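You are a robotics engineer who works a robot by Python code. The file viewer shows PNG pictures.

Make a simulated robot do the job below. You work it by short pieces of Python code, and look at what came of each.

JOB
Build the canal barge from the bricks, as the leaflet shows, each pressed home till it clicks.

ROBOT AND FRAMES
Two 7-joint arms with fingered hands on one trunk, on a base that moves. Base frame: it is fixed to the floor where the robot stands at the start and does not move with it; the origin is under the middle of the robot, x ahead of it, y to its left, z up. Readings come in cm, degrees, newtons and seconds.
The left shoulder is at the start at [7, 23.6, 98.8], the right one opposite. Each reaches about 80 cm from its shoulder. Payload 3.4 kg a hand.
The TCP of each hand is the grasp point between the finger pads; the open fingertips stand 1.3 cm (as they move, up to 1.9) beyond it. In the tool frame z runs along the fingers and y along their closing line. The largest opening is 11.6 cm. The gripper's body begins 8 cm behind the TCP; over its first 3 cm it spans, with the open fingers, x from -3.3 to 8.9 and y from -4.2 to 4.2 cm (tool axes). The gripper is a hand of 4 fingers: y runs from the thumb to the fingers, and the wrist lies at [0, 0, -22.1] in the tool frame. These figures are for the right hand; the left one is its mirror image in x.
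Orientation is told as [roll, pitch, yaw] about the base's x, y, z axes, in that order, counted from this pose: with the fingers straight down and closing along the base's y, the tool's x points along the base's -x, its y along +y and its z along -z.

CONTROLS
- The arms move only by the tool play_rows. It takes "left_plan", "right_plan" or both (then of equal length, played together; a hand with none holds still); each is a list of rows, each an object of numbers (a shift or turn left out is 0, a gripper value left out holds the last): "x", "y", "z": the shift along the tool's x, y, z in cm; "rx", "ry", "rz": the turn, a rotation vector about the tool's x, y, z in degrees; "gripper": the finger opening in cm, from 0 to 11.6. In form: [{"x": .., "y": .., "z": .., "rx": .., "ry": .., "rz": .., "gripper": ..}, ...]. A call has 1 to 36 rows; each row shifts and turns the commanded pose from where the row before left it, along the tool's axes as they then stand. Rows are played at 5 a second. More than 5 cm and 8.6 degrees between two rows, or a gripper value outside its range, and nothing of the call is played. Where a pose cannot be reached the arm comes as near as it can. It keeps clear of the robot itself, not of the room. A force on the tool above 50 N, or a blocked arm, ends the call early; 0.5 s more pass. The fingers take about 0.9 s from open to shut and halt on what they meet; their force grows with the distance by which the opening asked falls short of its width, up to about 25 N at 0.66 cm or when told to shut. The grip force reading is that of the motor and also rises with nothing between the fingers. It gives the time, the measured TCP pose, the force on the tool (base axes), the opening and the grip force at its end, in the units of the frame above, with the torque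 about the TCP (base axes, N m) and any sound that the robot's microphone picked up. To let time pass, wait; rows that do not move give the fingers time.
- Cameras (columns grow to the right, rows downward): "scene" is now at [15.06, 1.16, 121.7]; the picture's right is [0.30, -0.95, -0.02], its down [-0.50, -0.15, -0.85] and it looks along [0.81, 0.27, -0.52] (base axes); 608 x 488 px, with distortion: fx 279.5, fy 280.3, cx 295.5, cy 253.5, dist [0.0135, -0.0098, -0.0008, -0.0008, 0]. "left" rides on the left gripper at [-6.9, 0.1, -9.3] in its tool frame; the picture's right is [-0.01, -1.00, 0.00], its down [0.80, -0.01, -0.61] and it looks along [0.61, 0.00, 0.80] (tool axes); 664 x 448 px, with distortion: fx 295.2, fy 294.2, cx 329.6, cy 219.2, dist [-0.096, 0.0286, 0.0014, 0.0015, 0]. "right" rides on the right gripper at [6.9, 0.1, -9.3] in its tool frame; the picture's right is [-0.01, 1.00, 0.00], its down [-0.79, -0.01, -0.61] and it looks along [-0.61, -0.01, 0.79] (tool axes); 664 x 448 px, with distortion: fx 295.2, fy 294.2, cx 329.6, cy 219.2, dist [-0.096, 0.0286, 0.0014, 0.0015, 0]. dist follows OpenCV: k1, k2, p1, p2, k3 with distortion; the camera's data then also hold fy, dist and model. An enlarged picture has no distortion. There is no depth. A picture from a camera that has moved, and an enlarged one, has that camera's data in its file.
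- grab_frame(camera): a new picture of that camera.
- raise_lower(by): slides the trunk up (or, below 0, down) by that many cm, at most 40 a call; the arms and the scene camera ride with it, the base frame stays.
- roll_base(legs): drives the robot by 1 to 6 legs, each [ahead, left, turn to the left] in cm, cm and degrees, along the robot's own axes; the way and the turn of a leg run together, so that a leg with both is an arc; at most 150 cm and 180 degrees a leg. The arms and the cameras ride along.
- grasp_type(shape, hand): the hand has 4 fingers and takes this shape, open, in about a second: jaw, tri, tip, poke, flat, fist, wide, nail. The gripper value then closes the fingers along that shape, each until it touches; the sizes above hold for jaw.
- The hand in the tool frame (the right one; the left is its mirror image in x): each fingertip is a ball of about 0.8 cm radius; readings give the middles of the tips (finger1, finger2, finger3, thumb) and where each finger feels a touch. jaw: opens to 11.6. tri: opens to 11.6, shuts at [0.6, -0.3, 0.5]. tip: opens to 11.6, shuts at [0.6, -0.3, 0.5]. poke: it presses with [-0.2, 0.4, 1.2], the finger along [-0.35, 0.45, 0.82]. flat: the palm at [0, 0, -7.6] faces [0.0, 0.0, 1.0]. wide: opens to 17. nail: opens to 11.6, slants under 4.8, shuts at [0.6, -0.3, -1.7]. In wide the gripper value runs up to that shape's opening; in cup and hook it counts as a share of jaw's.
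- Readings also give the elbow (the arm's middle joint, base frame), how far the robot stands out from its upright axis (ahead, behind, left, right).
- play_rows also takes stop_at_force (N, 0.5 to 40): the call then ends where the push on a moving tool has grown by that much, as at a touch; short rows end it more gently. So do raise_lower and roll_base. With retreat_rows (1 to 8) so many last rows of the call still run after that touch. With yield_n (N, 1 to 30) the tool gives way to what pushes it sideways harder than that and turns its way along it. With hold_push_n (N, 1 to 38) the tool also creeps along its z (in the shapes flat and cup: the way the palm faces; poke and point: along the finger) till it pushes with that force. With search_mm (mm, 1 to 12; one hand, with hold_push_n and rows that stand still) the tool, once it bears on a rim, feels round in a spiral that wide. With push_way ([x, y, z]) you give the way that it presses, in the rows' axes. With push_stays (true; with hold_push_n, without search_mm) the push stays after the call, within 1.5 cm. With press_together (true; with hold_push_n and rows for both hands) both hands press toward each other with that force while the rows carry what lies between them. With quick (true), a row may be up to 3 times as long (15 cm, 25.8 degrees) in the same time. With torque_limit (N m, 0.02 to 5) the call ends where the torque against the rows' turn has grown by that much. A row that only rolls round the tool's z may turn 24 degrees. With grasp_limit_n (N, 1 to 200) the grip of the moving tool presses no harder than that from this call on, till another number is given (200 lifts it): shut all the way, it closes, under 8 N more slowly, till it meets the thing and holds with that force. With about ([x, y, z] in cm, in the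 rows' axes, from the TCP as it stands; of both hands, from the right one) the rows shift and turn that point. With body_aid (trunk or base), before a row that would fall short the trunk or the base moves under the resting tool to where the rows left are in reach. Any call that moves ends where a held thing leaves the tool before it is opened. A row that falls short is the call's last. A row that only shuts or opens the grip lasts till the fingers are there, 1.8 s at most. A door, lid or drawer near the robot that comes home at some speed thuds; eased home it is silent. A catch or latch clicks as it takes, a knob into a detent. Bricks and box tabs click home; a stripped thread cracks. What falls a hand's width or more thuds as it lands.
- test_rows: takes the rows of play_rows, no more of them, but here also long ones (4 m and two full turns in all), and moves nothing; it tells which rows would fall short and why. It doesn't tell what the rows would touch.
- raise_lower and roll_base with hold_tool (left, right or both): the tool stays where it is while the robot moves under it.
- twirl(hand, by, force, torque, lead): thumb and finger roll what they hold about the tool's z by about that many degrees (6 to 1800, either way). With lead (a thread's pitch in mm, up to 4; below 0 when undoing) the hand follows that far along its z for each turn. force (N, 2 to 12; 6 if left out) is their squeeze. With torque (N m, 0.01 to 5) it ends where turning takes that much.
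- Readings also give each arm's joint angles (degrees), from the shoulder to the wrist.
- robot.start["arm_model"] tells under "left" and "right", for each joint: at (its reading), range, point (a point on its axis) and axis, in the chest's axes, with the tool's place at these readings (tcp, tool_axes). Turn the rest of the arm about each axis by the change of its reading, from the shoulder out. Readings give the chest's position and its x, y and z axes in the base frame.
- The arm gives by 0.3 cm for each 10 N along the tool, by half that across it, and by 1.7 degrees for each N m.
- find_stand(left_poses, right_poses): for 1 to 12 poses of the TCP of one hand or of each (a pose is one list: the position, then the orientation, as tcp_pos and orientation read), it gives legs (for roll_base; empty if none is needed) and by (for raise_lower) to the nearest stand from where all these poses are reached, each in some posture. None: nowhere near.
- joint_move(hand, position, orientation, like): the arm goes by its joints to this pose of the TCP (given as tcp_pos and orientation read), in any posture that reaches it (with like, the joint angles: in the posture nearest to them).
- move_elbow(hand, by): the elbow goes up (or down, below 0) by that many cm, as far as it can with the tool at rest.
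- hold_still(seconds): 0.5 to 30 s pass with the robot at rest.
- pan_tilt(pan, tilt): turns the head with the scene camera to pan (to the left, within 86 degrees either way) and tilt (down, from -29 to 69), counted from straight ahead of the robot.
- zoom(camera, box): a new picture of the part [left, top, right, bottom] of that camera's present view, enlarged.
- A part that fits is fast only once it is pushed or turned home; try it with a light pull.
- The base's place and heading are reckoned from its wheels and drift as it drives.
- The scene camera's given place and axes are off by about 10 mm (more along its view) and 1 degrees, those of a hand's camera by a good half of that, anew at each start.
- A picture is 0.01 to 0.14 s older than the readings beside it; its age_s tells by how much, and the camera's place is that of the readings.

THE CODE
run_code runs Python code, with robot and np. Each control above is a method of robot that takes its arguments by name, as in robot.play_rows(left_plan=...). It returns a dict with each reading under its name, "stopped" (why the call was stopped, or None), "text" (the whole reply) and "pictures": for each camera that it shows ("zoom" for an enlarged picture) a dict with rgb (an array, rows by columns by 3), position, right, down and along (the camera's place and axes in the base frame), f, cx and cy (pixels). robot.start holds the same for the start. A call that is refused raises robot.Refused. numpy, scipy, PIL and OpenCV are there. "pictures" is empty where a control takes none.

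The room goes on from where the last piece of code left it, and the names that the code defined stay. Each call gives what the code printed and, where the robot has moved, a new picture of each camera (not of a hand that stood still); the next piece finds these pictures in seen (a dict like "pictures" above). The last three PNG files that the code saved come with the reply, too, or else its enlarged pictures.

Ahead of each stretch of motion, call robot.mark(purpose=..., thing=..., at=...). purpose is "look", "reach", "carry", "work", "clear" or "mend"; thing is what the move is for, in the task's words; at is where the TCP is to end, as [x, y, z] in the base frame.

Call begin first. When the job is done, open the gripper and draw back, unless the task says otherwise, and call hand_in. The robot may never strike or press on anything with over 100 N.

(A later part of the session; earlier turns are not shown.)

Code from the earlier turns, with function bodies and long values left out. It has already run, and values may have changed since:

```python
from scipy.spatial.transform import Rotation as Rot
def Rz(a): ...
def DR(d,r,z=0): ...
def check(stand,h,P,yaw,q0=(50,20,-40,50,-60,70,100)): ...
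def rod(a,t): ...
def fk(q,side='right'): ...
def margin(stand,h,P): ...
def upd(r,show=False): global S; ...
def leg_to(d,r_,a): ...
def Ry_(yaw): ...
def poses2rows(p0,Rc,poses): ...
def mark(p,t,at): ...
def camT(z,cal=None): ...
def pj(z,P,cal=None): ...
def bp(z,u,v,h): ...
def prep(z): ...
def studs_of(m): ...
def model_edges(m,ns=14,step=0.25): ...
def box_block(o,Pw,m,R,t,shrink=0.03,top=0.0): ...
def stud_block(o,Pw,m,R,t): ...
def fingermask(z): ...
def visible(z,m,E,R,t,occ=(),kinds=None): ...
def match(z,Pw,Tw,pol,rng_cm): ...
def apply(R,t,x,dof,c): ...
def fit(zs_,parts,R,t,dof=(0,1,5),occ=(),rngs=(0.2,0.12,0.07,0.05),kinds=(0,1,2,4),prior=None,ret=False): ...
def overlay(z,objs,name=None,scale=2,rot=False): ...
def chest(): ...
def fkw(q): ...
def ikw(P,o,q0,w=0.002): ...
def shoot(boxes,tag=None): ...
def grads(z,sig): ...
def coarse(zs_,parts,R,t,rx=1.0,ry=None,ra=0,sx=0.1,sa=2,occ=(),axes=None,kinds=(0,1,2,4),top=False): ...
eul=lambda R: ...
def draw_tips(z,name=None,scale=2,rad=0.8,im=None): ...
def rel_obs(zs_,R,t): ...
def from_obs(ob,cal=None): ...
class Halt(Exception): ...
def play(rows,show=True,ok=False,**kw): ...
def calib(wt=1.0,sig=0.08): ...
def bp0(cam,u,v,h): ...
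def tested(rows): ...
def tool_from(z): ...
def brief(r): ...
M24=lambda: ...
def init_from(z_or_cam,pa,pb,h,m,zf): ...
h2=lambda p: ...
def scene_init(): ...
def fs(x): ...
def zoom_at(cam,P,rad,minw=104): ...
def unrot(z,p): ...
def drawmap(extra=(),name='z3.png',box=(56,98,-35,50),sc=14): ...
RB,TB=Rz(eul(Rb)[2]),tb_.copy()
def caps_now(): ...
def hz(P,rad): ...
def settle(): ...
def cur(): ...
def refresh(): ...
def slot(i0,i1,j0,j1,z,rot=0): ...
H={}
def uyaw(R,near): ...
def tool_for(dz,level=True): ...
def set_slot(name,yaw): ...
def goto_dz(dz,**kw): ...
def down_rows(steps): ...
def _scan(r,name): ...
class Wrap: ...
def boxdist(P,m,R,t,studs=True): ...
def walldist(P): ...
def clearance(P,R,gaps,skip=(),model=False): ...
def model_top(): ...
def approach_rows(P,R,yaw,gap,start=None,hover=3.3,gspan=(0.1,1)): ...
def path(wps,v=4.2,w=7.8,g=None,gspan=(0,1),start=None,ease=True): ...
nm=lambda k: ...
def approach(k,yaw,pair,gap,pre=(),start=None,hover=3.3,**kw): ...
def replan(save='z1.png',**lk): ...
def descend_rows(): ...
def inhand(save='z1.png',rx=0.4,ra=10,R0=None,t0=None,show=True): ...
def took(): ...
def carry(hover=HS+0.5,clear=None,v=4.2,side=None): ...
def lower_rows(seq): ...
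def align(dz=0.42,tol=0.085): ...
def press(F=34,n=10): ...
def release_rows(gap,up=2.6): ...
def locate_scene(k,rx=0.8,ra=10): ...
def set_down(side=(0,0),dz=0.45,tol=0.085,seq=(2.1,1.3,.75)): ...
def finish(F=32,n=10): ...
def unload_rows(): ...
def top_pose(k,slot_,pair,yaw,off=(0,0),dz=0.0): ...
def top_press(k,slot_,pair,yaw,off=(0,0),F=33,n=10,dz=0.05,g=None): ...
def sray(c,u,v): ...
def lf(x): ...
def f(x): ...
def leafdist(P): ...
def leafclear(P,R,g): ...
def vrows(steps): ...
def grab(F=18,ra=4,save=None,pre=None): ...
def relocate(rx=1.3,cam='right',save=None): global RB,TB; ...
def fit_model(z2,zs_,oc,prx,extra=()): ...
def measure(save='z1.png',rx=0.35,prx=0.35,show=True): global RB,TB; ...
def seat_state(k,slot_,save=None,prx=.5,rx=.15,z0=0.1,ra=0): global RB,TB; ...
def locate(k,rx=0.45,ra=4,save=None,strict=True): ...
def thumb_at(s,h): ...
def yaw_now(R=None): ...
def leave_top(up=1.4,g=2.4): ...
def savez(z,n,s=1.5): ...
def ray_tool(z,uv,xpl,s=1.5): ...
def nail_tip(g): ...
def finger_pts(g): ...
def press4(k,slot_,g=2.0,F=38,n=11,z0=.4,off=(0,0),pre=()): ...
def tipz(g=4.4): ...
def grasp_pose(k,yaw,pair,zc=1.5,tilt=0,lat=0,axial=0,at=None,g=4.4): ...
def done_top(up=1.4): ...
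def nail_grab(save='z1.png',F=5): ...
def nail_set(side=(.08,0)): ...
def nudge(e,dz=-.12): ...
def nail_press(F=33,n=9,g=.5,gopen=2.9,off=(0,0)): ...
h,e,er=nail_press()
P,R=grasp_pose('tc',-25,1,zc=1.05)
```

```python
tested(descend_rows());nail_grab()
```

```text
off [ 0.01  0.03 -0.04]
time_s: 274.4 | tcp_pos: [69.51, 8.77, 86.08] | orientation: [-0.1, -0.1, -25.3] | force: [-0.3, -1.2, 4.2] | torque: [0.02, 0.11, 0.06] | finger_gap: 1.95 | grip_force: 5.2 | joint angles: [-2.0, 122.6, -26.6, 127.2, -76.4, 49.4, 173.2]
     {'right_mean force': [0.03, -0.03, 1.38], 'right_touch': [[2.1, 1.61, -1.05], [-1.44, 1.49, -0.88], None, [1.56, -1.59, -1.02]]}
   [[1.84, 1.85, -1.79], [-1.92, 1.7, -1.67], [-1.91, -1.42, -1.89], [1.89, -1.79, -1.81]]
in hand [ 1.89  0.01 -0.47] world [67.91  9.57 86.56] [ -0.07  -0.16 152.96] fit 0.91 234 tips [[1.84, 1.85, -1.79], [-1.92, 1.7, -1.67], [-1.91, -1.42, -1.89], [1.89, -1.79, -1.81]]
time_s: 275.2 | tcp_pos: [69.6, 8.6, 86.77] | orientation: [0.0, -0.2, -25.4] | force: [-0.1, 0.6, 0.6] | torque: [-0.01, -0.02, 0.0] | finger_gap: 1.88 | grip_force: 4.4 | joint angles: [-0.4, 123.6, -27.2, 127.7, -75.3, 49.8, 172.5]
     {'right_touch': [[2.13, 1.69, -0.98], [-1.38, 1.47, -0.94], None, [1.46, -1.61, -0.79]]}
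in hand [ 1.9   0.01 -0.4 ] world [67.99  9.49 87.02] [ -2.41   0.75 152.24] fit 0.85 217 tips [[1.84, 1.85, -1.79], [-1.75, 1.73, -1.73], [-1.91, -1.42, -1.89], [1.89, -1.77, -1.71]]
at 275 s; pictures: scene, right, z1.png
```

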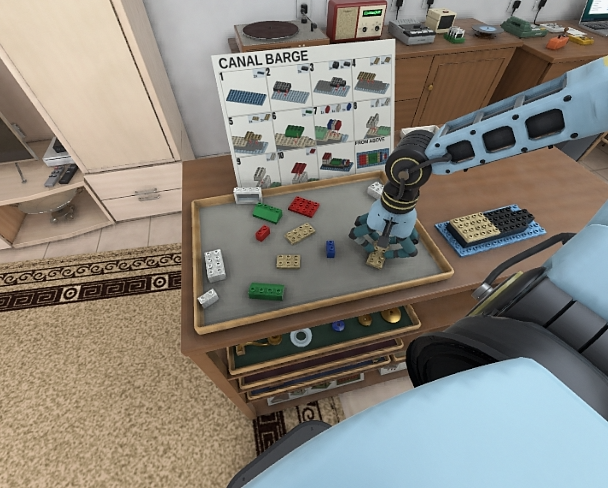

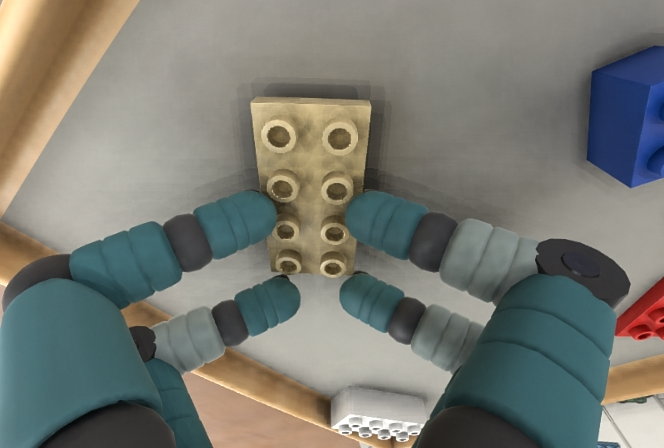

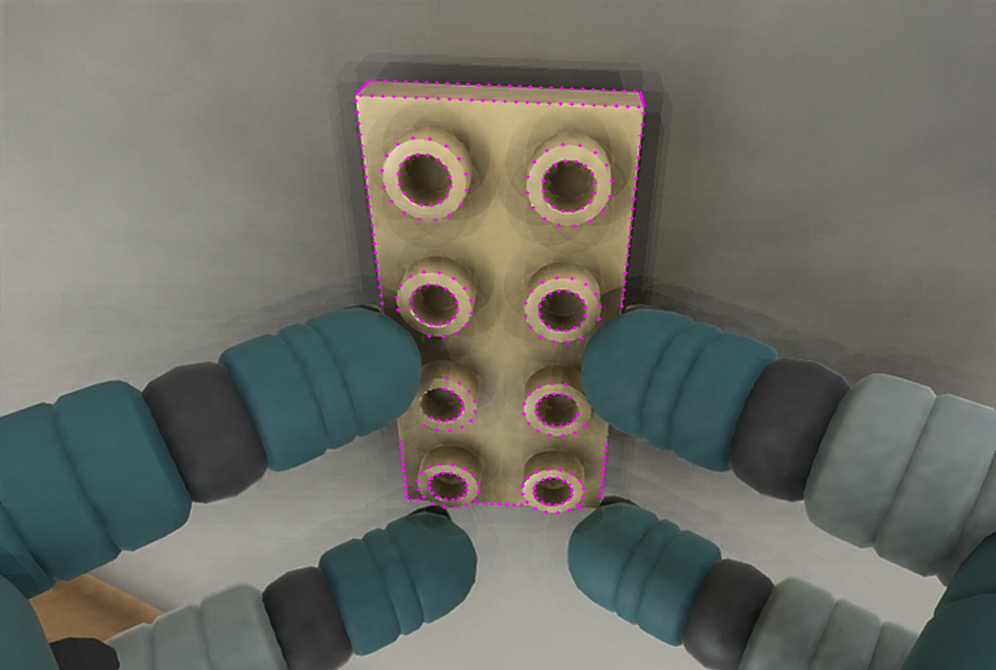

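```python
t0=H['t'].copy();r=upd(robot.hold_still(seconds=1.2));print(r['right_grip_force'],r['right_finger_gap'],r.get('right_touch'));inhand(save='z1.png',ra=0,rx=.15)
print(Rot.from_matrix(H['R']).as_euler('xyz',degrees=True))
savez(zoom_at('scene',cur()[0]+cur()[1]@H['t'],4),'z2.png')
```

```text
4.8 1.96 [[2.2, 1.61, -1.01], [-1.34, 1.4, -0.93], None, [1.42, -1.58, -0.94]]
in hand [ 1.9   0.01 -0.42] world [68.02  9.49 87.03] [ -1.17   0.95 152.21] fit 0.86 220 tips [[1.84, 1.85, -1.79], [-1.75, 1.73, -1.73], [-1.91, -1.42, -1.89], [1.89, -1.77, -1.71]]
[178.886  -0.693   2.423]
at 276 s; pictures: scene, z1.png, z2.png
```

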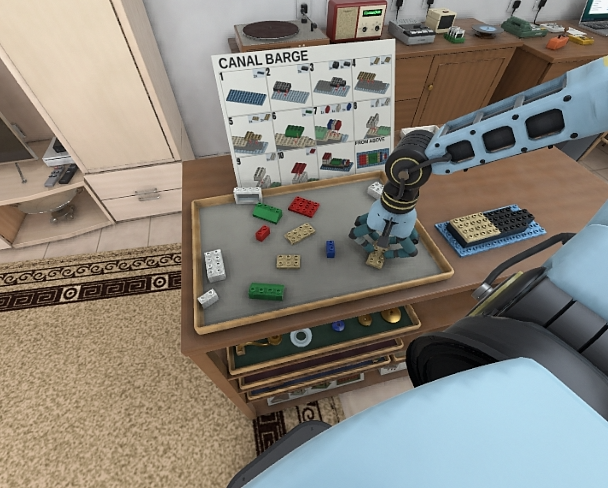

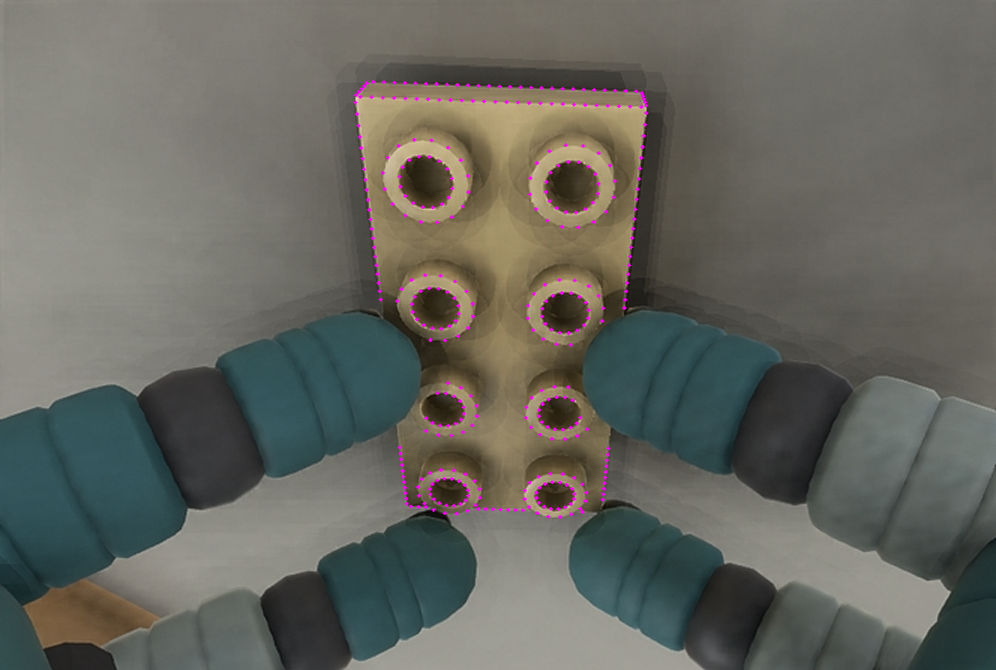

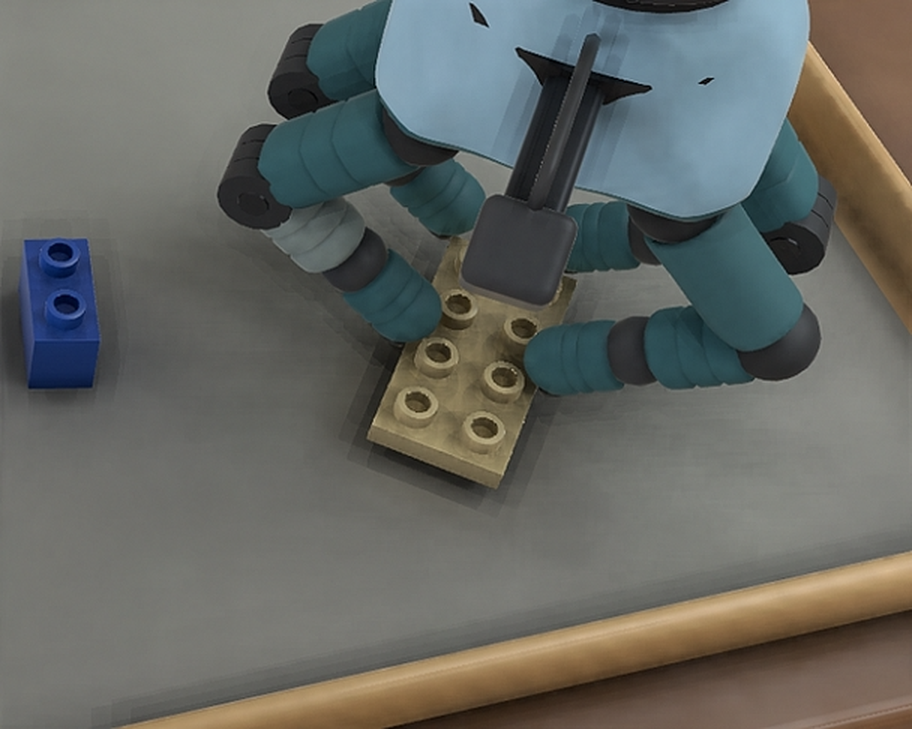

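```python
set_slot('T3',16)
carry(hover=1.35,v=3.6,clear=90.0,side=(.15,0,0))
inhand(save=None,ra=2);relocate(.9);measure()
```

```text
time_s: 280.3 | tcp_pos: [76.81, -17.44, 89.6] | orientation: [-1.0, 0.6, 18.4] | force: [-1.0, -0.6, -0.2] | torque: [0.0, 0.03, 0.0] | finger_gap: 1.96 | grip_force: 5.3 | joint angles: [27.6, 119.7, -63.3, 87.7, -60.2, 62.8, 72.5]
     {'right_touch': [[2.29, 1.7, -0.85], [-1.39, 1.53, -0.92], None, [1.45, -1.49, -0.92]]}
in hand [ 1.87  0.05 -0.4 ] world [ 75.02 -17.91  90.14] [   2.66    0.69 -164.57] fit 0.88 227 tips [[1.9, 1.86, -1.66], [-1.75, 1.73, -1.73], [-1.91, -1.42, -1.89], [1.91, -1.82, -1.74]]
plate by right [ 75.08 -17.74  86.11] [ -0.06   0.08 -74.02] moved [-0.07  0.05  0.16] 0.67 0.71 898
in hand [ 1.87  0.05 -0.4 ] fit 0.91 237 | plate [ 75.08 -17.73  86.11] [ -0.07   0.06 -74.02] fit 0.71 1222
  brick vs slot: shift [ 0.147 -0.108  1.468] turn [ 0.74 -2.7  -0.58]
at 280 s; pictures: scene, right, z1.png
```

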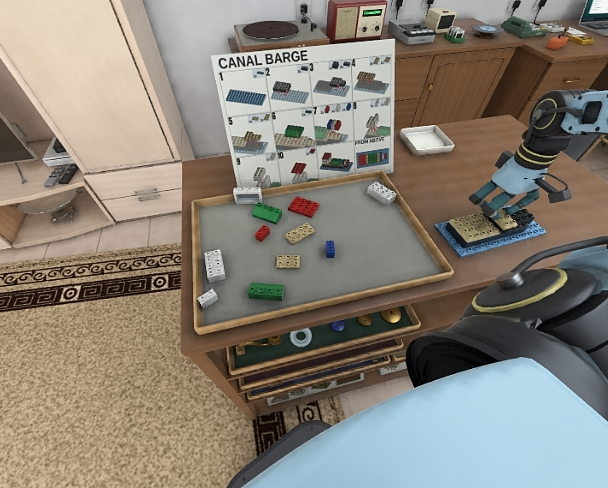

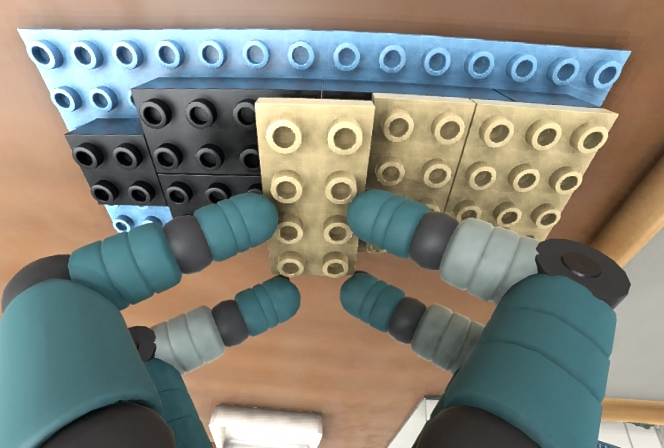

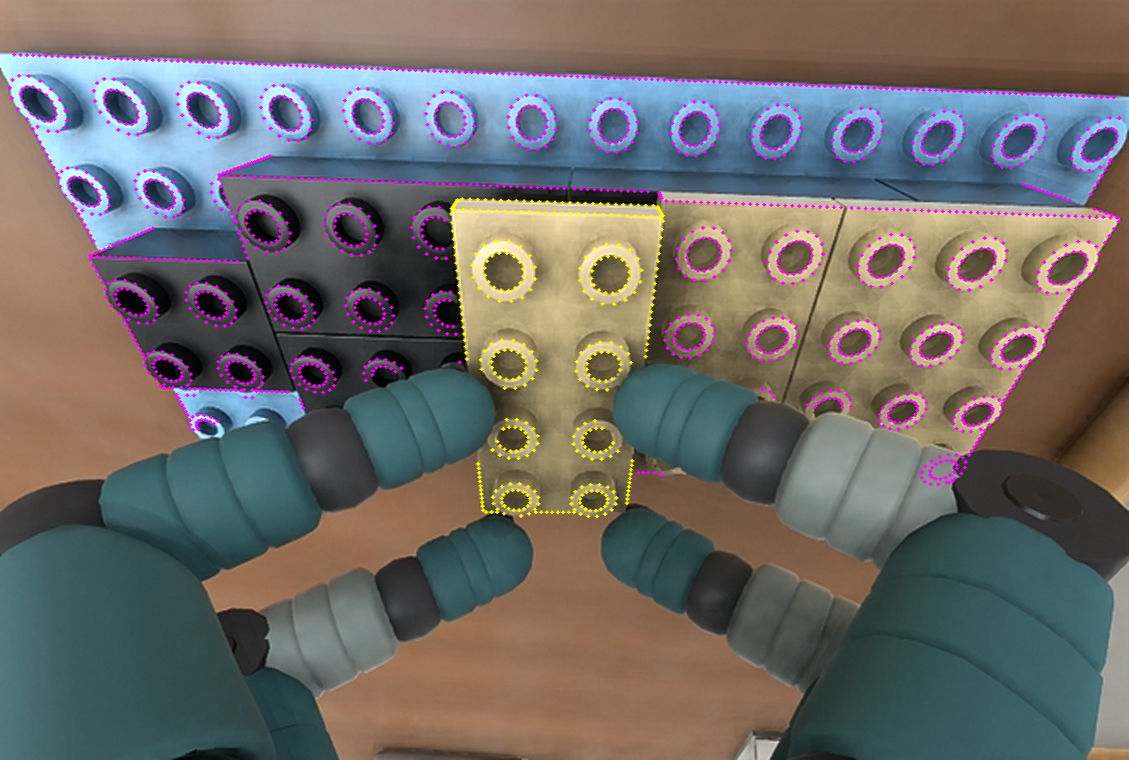

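```python
e,er=nail_set((.06,0))
if np.abs(e[:2]).max()>.06 or e[2]>.47: e,er=nudge(e*.9,-min(.25,max(.08,e[2]-.3)))
```

```text
time_s: 281.2 | tcp_pos: [76.94, -17.24, 88.47] | orientation: [1.7, 1.6, 19.2] | force: [0.5, -0.9, 0.9] | torque: [0.01, -0.01, 0.03] | finger_gap: 1.96 | grip_force: 4.4 | joint angles: [27.7, 116.9, -63.7, 84.3, -58.5, 64.6, 69.7]
     {'right_touch': [[2.35, 1.68, -0.79], [-1.4, 1.38, -0.86], None, [1.42, -1.6, -0.92]]}
plate [ 75.06 -17.74  86.06] [ -0.04   0.11 -73.97] 0.74 1249 | brick vs slot [-0.    -0.011  0.394] [-0.21 -0.09 -0.  ] 0.9 230
at 281 s; pictures: scene, right, z1.png
```

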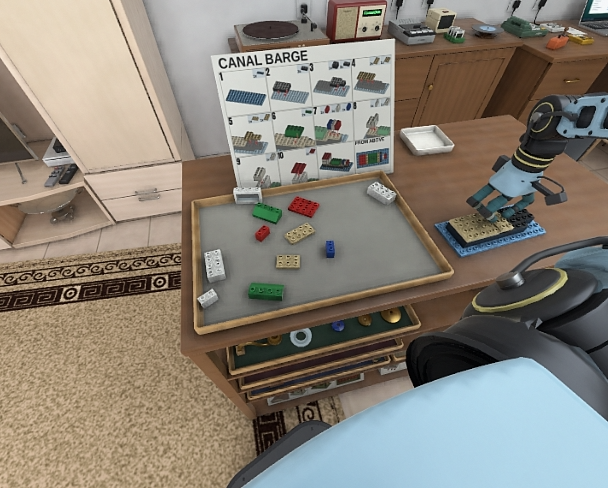

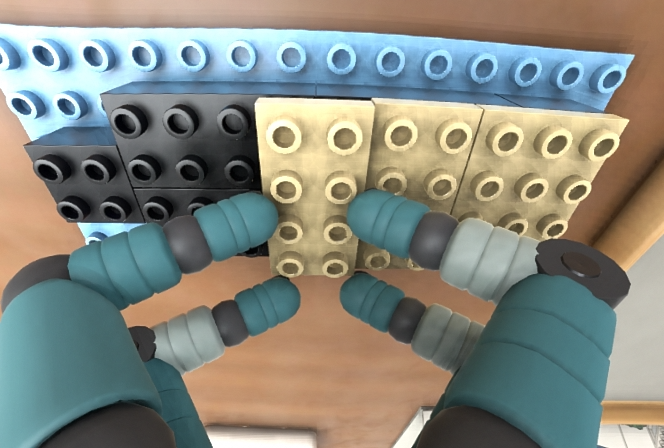

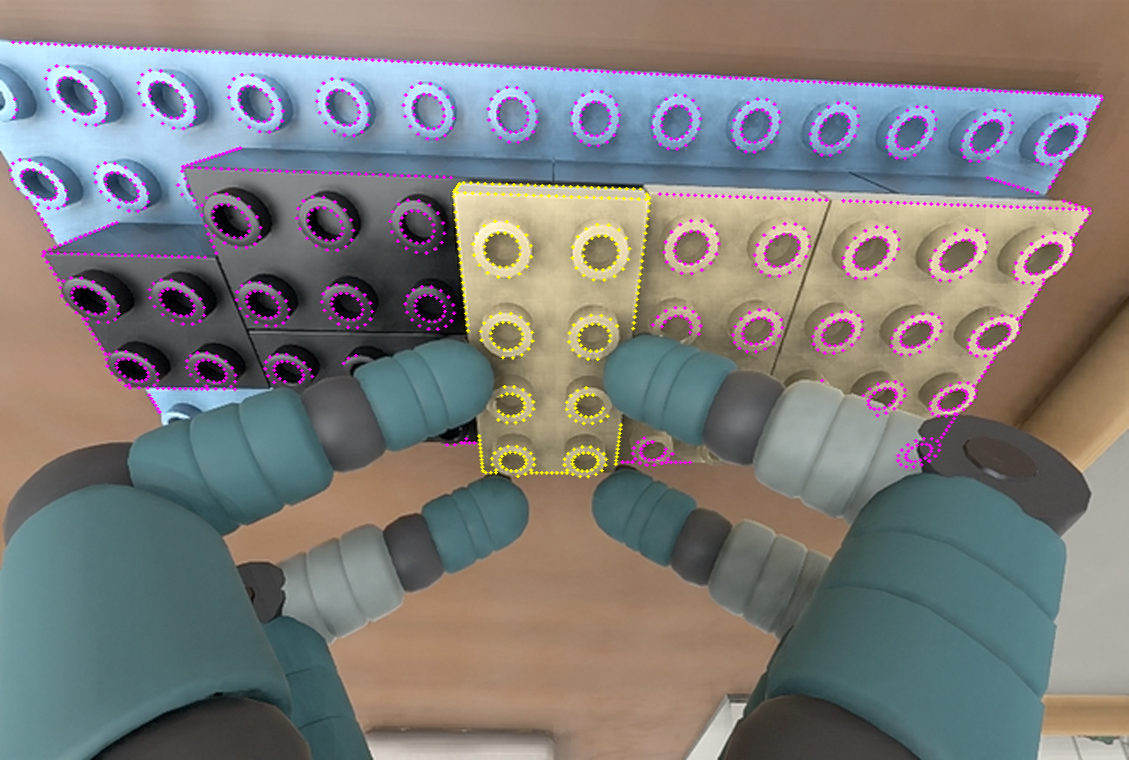

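```python
h,e,er=nail_press(F=30,n=9)
```

```text
time_s: 285.8 | tcp_pos: [75.16, -17.77, 88.66] | orientation: [-0.6, -0.6, 16.0] | force: [2.6, -1.6, 38.7] | torque: [-0.08, 0.2, 0.11] | finger_gap: 0.57 | grip_force: 0.0 | joint angles: [30.4, 120.8, -68.9, 89.8, -59.3, 59.0, 73.1]
     {'right_mean force': [1.07, -0.95, 18.69], 'right_touch': [[2.17, 0.53, -0.99], [-2.32, 0.58, -1.02], [-2.21, -0.57, -0.95], [2.14, -0.64, -0.93]], 'heard': 'click'}
   tips [[1.92, 1.01, -2.0], [-1.88, 0.95, -1.86], [-1.86, -0.99, -1.86], [1.84, -1.0, -1.92]] HEARD click
plate [ 75.14 -17.83  86.09] [  0.02   0.08 -73.88] 0.69 870 | brick vs slot [-0.009 -0.09   0.086] [-0.81 -0.12 -0.34] 0.81 95
at 286 s; pictures: scene, right, left, z1.png
```

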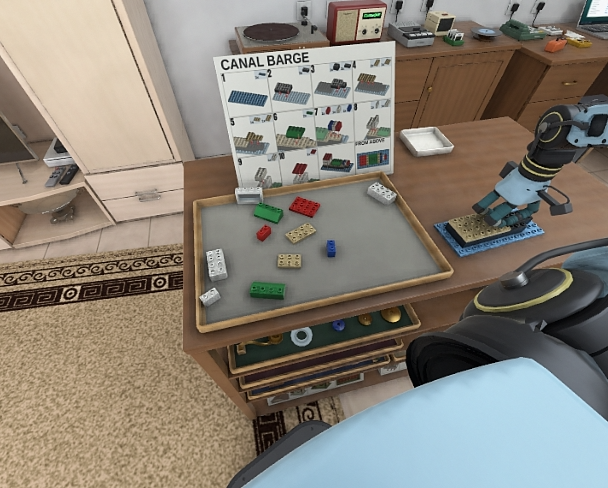

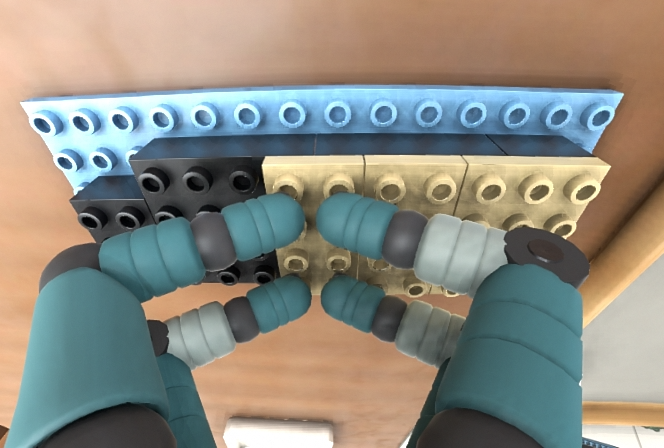

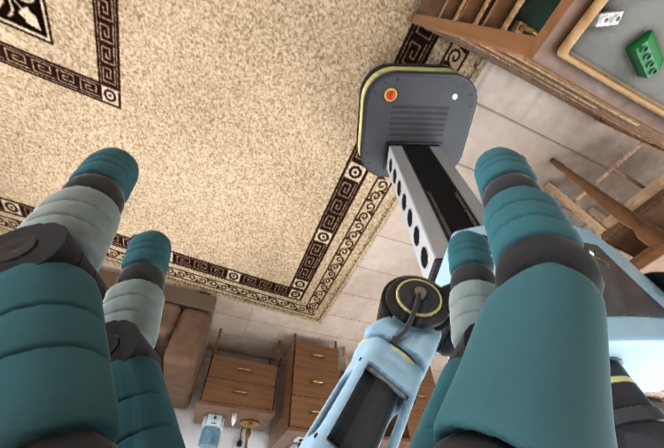

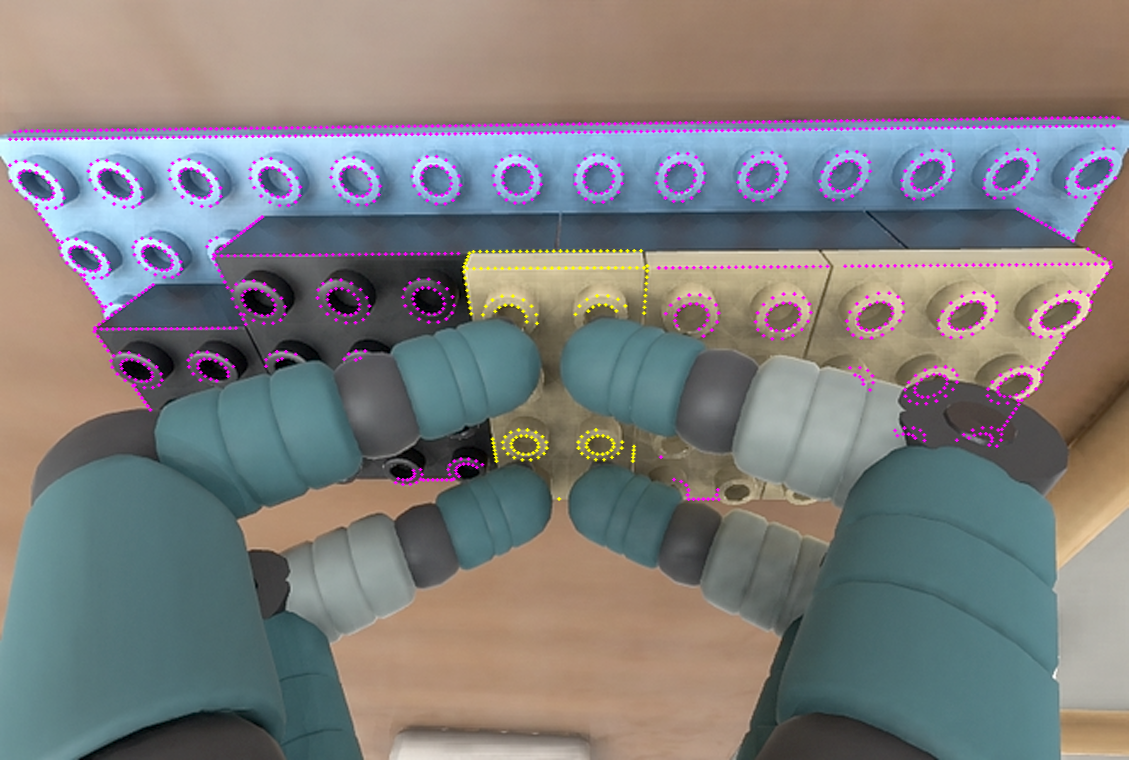

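```python
for pr in(1,-1):
    P,R=grasp_pose('ta',124.3,pr,zc=1.05,lat=-.1*pr);print(pr,P,clearance(P,R,[4.4]))
P,R=grasp_pose('ta',124.3,1,zc=1.05,lat=-.1);assert min(clearance(P,R,[4.4]).values())>.2
done_top(1.7)
approach('ta',124.3,1,4.4,zc=1.05,lat=-.1);replan()
```

```text
1 [73.58  27.16  86.144] {'ta': 0.27, 'r12': 0.63, 't23': 0.82, 'g1': 1.32}
-1 [75.835 23.855 86.144] {'ta': 0.27, 'r34': 0.45, 'b12': 1.04, 'g1': 1.38}
built T3 9
time_s: 287.2 | tcp_pos: [75.17, -17.85, 89.97] | orientation: [0.1, -0.2, 16.1] | force: [0.2, 1.4, -0.3] | torque: [0.01, 0.0, -0.04] | finger_gap: 0.47 | grip_force: 0.0 | joint angles: [30.6, 123.1, -67.4, 90.8, -58.0, 61.4, 72.7]
time_s: 291.7 | tcp_pos: [73.85, 27.17, 89.13] | orientation: [-0.1, 0.1, 124.4] | force: [0.0, -0.6, -0.2] | torque: [0.02, 0.01, -0.01] | finger_gap: 4.39 | grip_force: 0.1 | joint angles: [54.3, 55.0, -49.9, 106.5, -106.9, 104.2, 40.7]
located ta [74.886 25.287 86.452] -55.76 moved [ 0.18 -0.22  0.05] 0.9 267
clearance {'ta': 0.27, 'r12': 0.9, 't23': 0.99, 'g1': 1.44}
at 292 s; pictures: scene, right, left, z1.png
```

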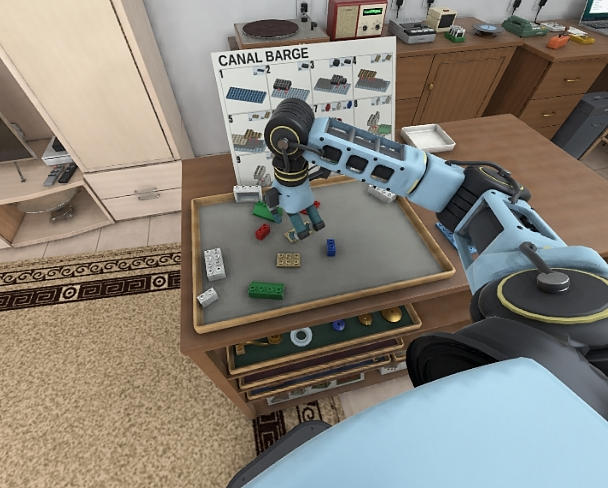

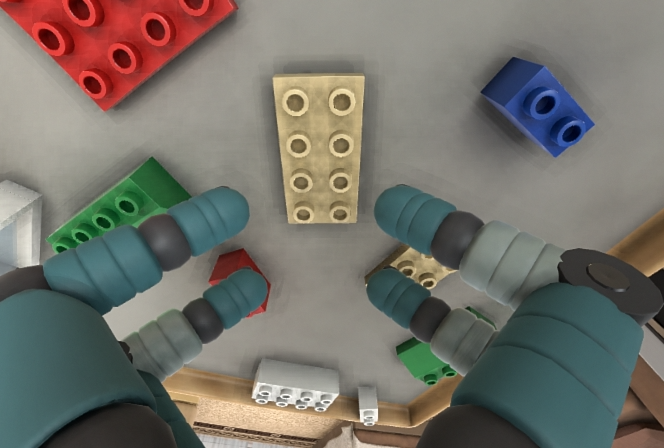

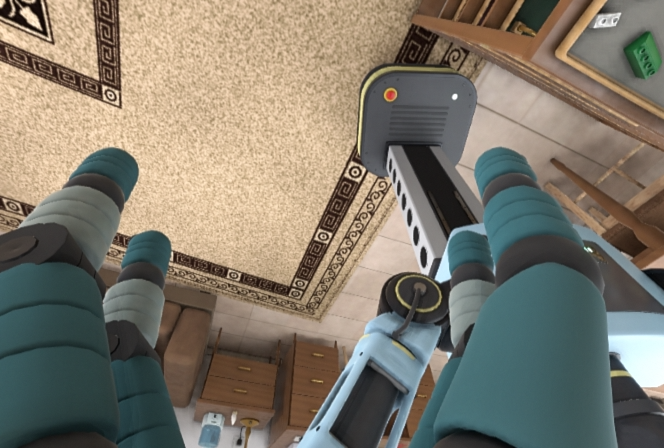

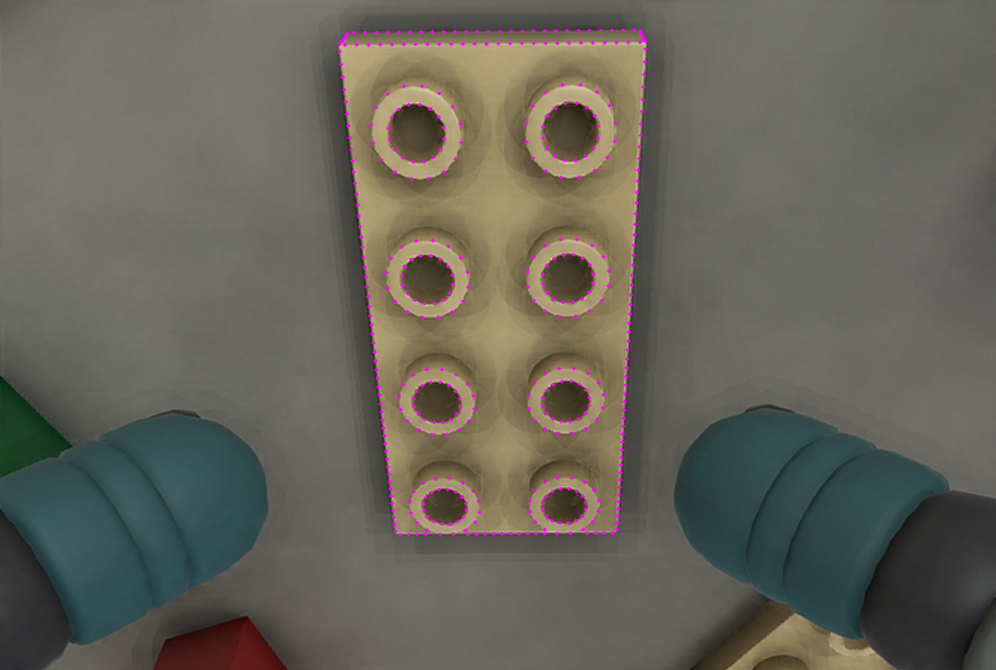

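```python
nail_grab()
```

```text
off [ 0.07 -0.19  0.32]
time_s: 296.0 | tcp_pos: [73.87, 27.15, 86.11] | orientation: [-0.4, -0.1, 124.0] | force: [0.3, -0.4, 3.0] | torque: [-0.06, -0.03, 0.02] | finger_gap: 1.35 | grip_force: 5.0 | joint angles: [51.0, 55.4, -51.3, 105.9, -109.3, 99.8, 40.4]
     {'right_mean force': [-0.12, -0.17, 1.48], 'right_touch': [[1.77, 1.62, -1.04], None, None, [1.95, -1.5, -1.03]]}
   [[1.91, 1.78, -1.78], [-1.89, 0.62, -1.78], [-1.89, -0.7, -1.91], [1.88, -1.76, -1.72]]
in hand [ 1.97  0.04 -0.42] world [74.93 25.44 86.49] [ -0.14  -0.12 -55.72] fit 0.86 220 tips [[1.91, 1.78, -1.78], [-1.89, 0.62, -1.78], [-1.89, -0.7, -1.91], [1.88, -1.76, -1.72]]
time_s: 296.8 | tcp_pos: [73.75, 27.15, 86.75] | orientation: [-0.4, -0.2, 124.0] | force: [-0.1, 0.8, 0.1] | torque: [0.03, -0.01, 0.03] | finger_gap: 1.35 | grip_force: 5.6 | joint angles: [51.5, 55.7, -50.8, 106.4, -108.5, 100.6, 40.6]
     {'right_touch': [[1.83, 1.64, -0.95], None, None, [1.92, -1.61, -0.88]]}
in hand [ 1.97  0.03 -0.39] world [74.86 25.4  87.22] [  0.82  -0.13 -55.86] fit 0.88 226 tips [[1.91, 1.78, -1.78], [-1.89, 0.62, -1.78], [-1.94, -0.66, -1.82], [1.88, -1.76, -1.72]]
at 297 s; pictures: scene, right, z1.png
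```

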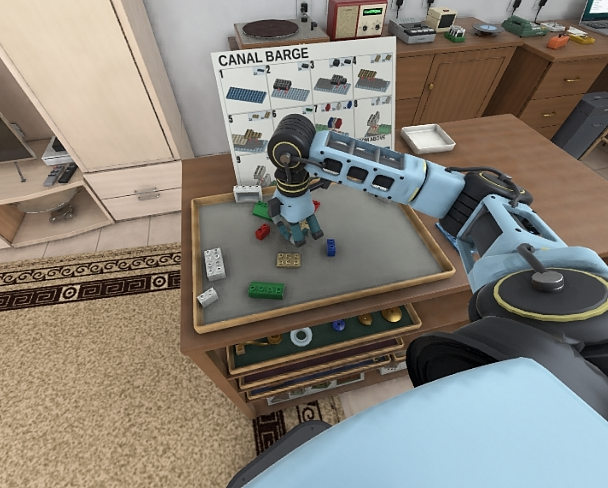

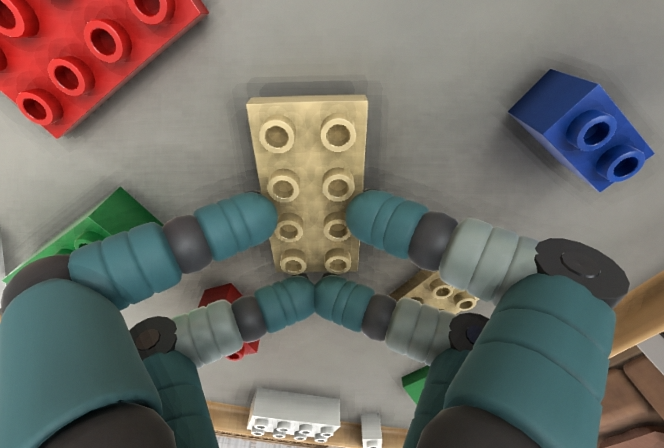

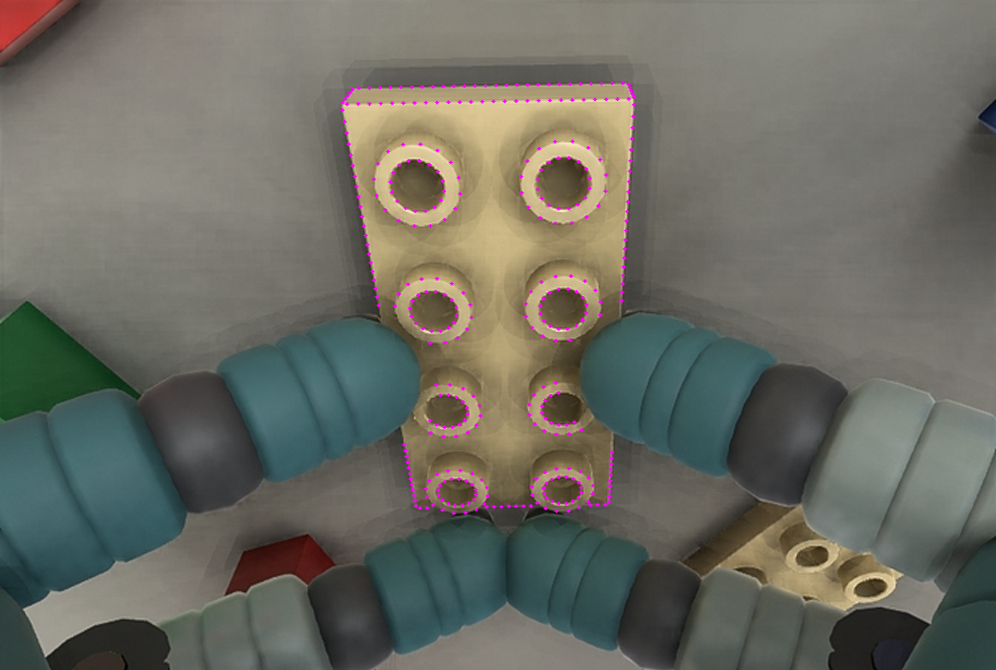

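```python
set_slot('T4',16)
carry(hover=1.35,v=3.8,clear=90.0,side=(.15,0,0))
inhand(save=None,ra=2);relocate(.9);measure()
```

```text
time_s: 301.7 | tcp_pos: [78.11, -20.58, 89.58] | orientation: [0.3, -0.1, 15.9] | force: [0.0, -0.3, 0.3] | torque: [-0.02, -0.01, -0.02] | finger_gap: 1.27 | grip_force: 5.2 | joint angles: [39.1, 114.3, -67.8, 77.5, -64.2, 70.2, 69.5]
     {'right_touch': [[1.87, 1.48, -0.86], None, None, [1.81, -1.58, -0.84]]}
in hand [ 1.99 -0.02 -0.38] world [ 76.22 -21.1   89.93] [  -0.76   -0.2  -163.95] fit 0.83 211 tips [[1.87, 1.73, -1.83], [-1.89, 0.62, -1.78], [-1.94, -0.66, -1.82], [1.88, -1.76, -1.72]]
plate by right [ 75.17 -17.73  86.  ] [ -0.01   0.1  -74.  ] moved [ 0.03  0.1  -0.09] 0.74 0.75 886
in hand [ 1.99 -0.02 -0.37] fit 0.86 219 | plate [ 75.17 -17.73  86.  ] [ -0.     0.06 -74.01] fit 0.74 1198
  brick vs slot: shift [0.329 0.083 1.366] turn [-0.13  0.65  0.06]
at 302 s; pictures: scene, right, z1.png
```

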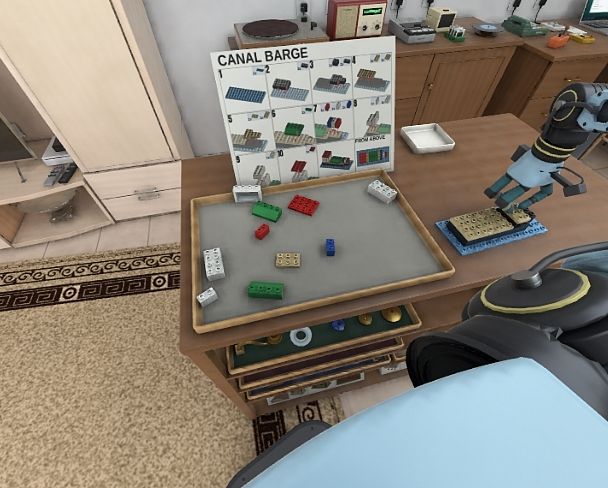

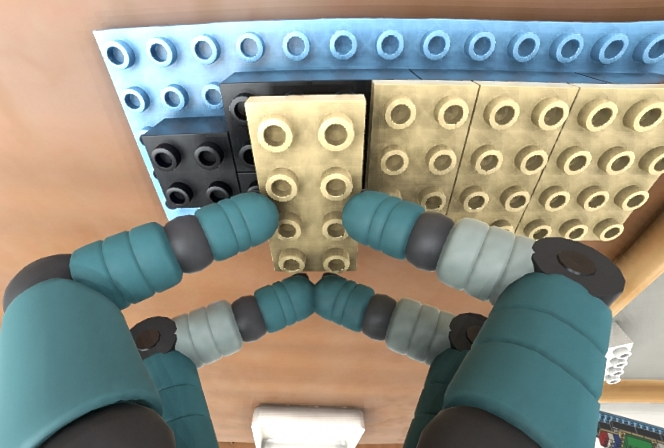

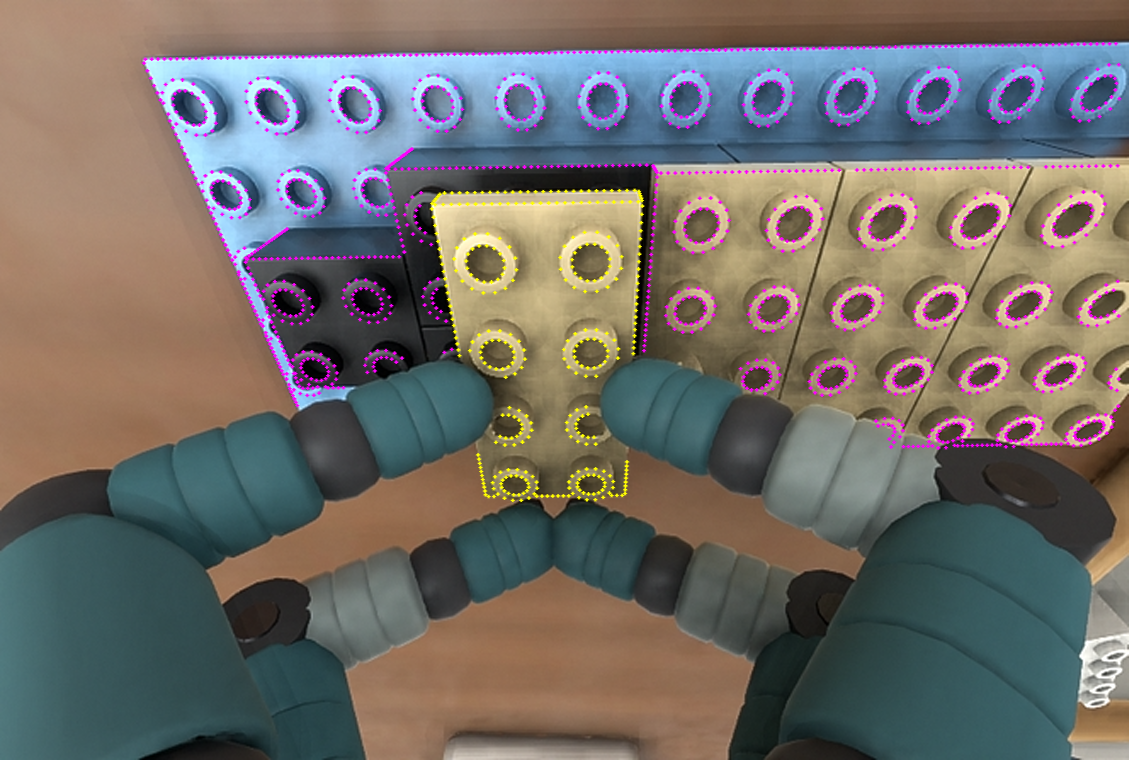

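```python
e,er=nail_set((.06,0))
if np.abs(e[:2]).max()>.06 or e[2]>.47: e,er=nudge(e*.9,-min(.25,max(.08,e[2]-.3)))
assert np.abs(e[:2]).max()<.07 and e[2]<.47 and np.abs(er).max()<1.5
h,e,er=nail_press(F=30,n=9)
```

```text
time_s: 302.6 | tcp_pos: [77.99, -20.21, 88.76] | orientation: [0.0, 0.1, 16.1] | force: [0.1, 0.0, 0.3] | torque: [0.02, 0.0, -0.02] | finger_gap: 1.27 | grip_force: 4.6 | joint angles: [38.7, 114.3, -68.5, 78.8, -64.7, 68.8, 70.5]
     {'right_touch': [[1.93, 1.51, -0.9], None, None, [1.81, -1.63, -0.95]]}
plate [ 75.15 -17.6   86.04] [  0.11   0.05 -73.89] 0.75 1192 | brick vs slot [-0.011 -0.005  0.577] [-0.36  0.2   0.1 ] 0.86 218
time_s: 303.2 | tcp_pos: [77.96, -20.25, 88.59] | orientation: [0.0, 0.1, 16.1] | force: [-0.5, 0.2, 2.7] | torque: [0.01, 0.03, -0.05] | finger_gap: 1.28 | grip_force: 5.4 | joint angles: [38.6, 114.0, -68.7, 78.6, -64.7, 68.5, 70.5]
     {'right_touch': [[1.82, 1.47, -0.89], None, None, [1.82, -1.64, -0.88]]}
plate [ 75.16 -17.78  86.  ] [ -0.03  -0.02 -73.81] 0.75 1203 | brick vs slot [ 0.001 -0.014  0.388] [-0.38  0.14 -0.08] 0.87 219
time_s: 307.7 | tcp_pos: [76.05, -20.66, 88.63] | orientation: [-0.6, -0.8, 16.0] | force: [3.5, -2.8, 35.9] | torque: [-0.11, 0.18, 0.06] | finger_gap: 0.51 | grip_force: 0.1 | joint angles: [41.9, 117.0, -74.0, 82.1, -64.5, 65.6, 69.8]
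     {'right_mean force': [1.69, -1.13, 19.72], 'right_touch': [[2.2, 0.59, -0.95], [-1.88, 0.58, -1.07], [-2.27, -0.64, -0.99], [2.29, -0.61, -1.02]], 'heard': 'click'}
   tips [[1.97, 0.96, -1.92], [-1.89, 0.9, -1.79], [-1.89, -0.83, -1.79], [1.86, -0.9, -1.86]] HEARD click
plate [ 75.17 -17.73  85.96] [  0.03   0.01 -73.88] 0.74 829 | brick vs slot [ 0.001 -0.04   0.038] [-0.29 -0.36 -0.17] 0.78 90
at 308 s; pictures: scene, right, left, z1.png
```

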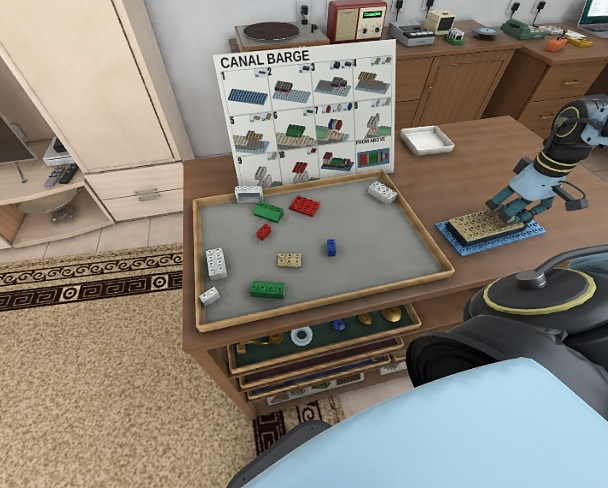

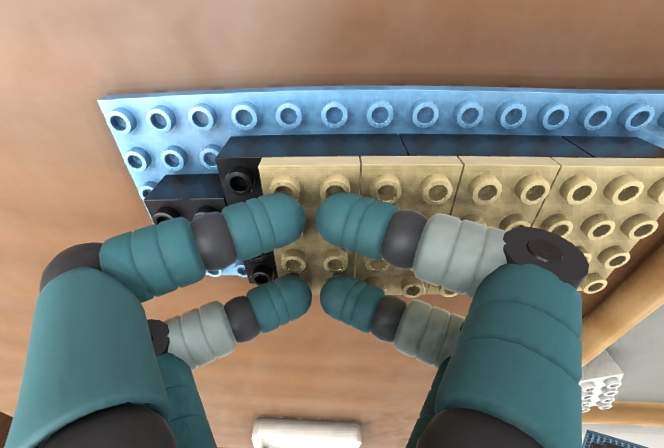

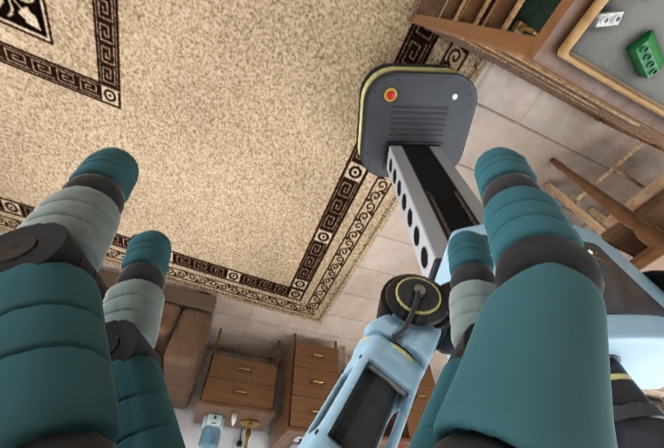

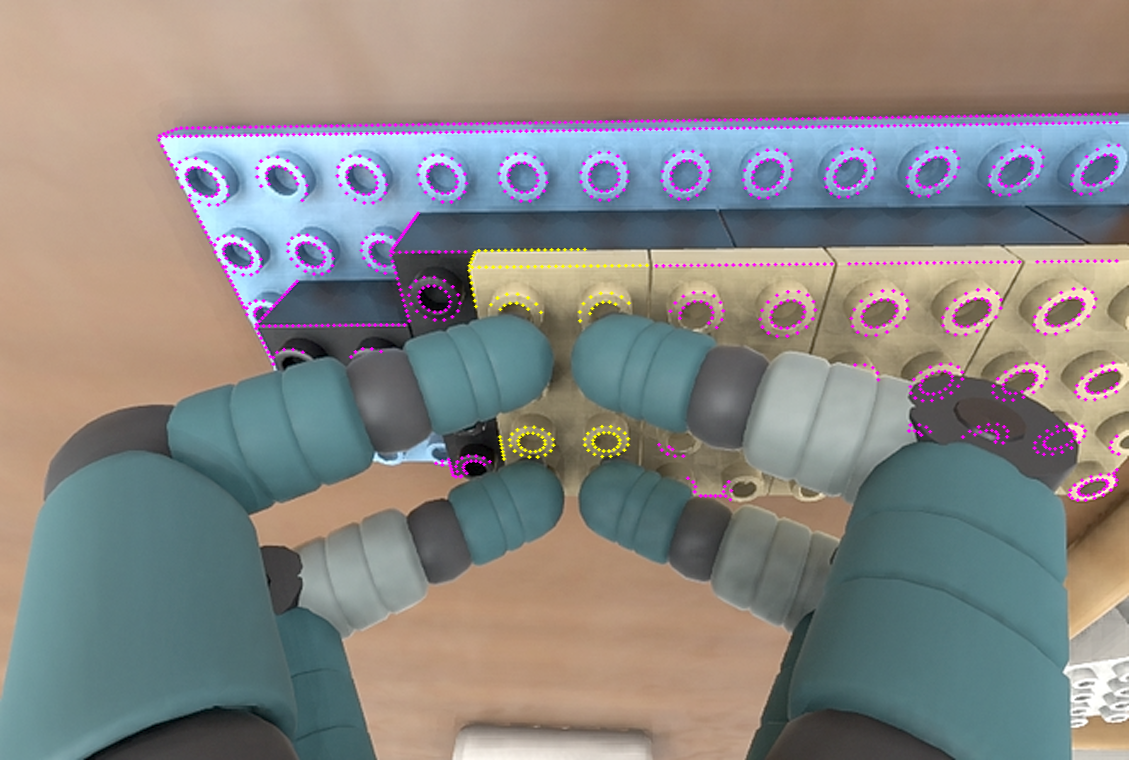

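```python
for yaw in(-1.7,178.3):
  for pr in(1,):
    P,R=grasp_pose('t23',yaw,pr,zc=1.05,g=5.2);print(yaw,P,clearance(P,R,[5.2]))
    p,Rc=cur();rows=approach_rows(P,R,yaw,5.2,start=(p,Rc))+[dict(z=3.3)]
    r=robot.test_rows(right_plan=rows[:36]);print(len(rows),r['text'][:600])
```

```text
-1.7 [68.818 28.09  86.39 ] {'t23': 0.06, 'r12': 1.31, 'b12': 1.52, 'g2': 4.34}
15 every row is in reach
right fingertips at the last pose, as now bent (base frame): [[66.6, 28.9, 86.9], [70.4, 28.8, 86.7], [70.4, 27.0, 86.7], [66.6, 27.1, 86.9]]
178.3 [65.02  28.203 86.39 ] {'t23': 0.06, 'g2': 0.77, 'b12': 2.04, 'r12': 4.77}
24 every row is in reach
right fingertips at the last pose, as now bent (base frame): [[66.5, 27.1, 86.9], [62.7, 27.2, 86.8], [62.8, 29.0, 86.8], [66.6, 28.9, 86.9]]
at 308 s; pictures: scene
```

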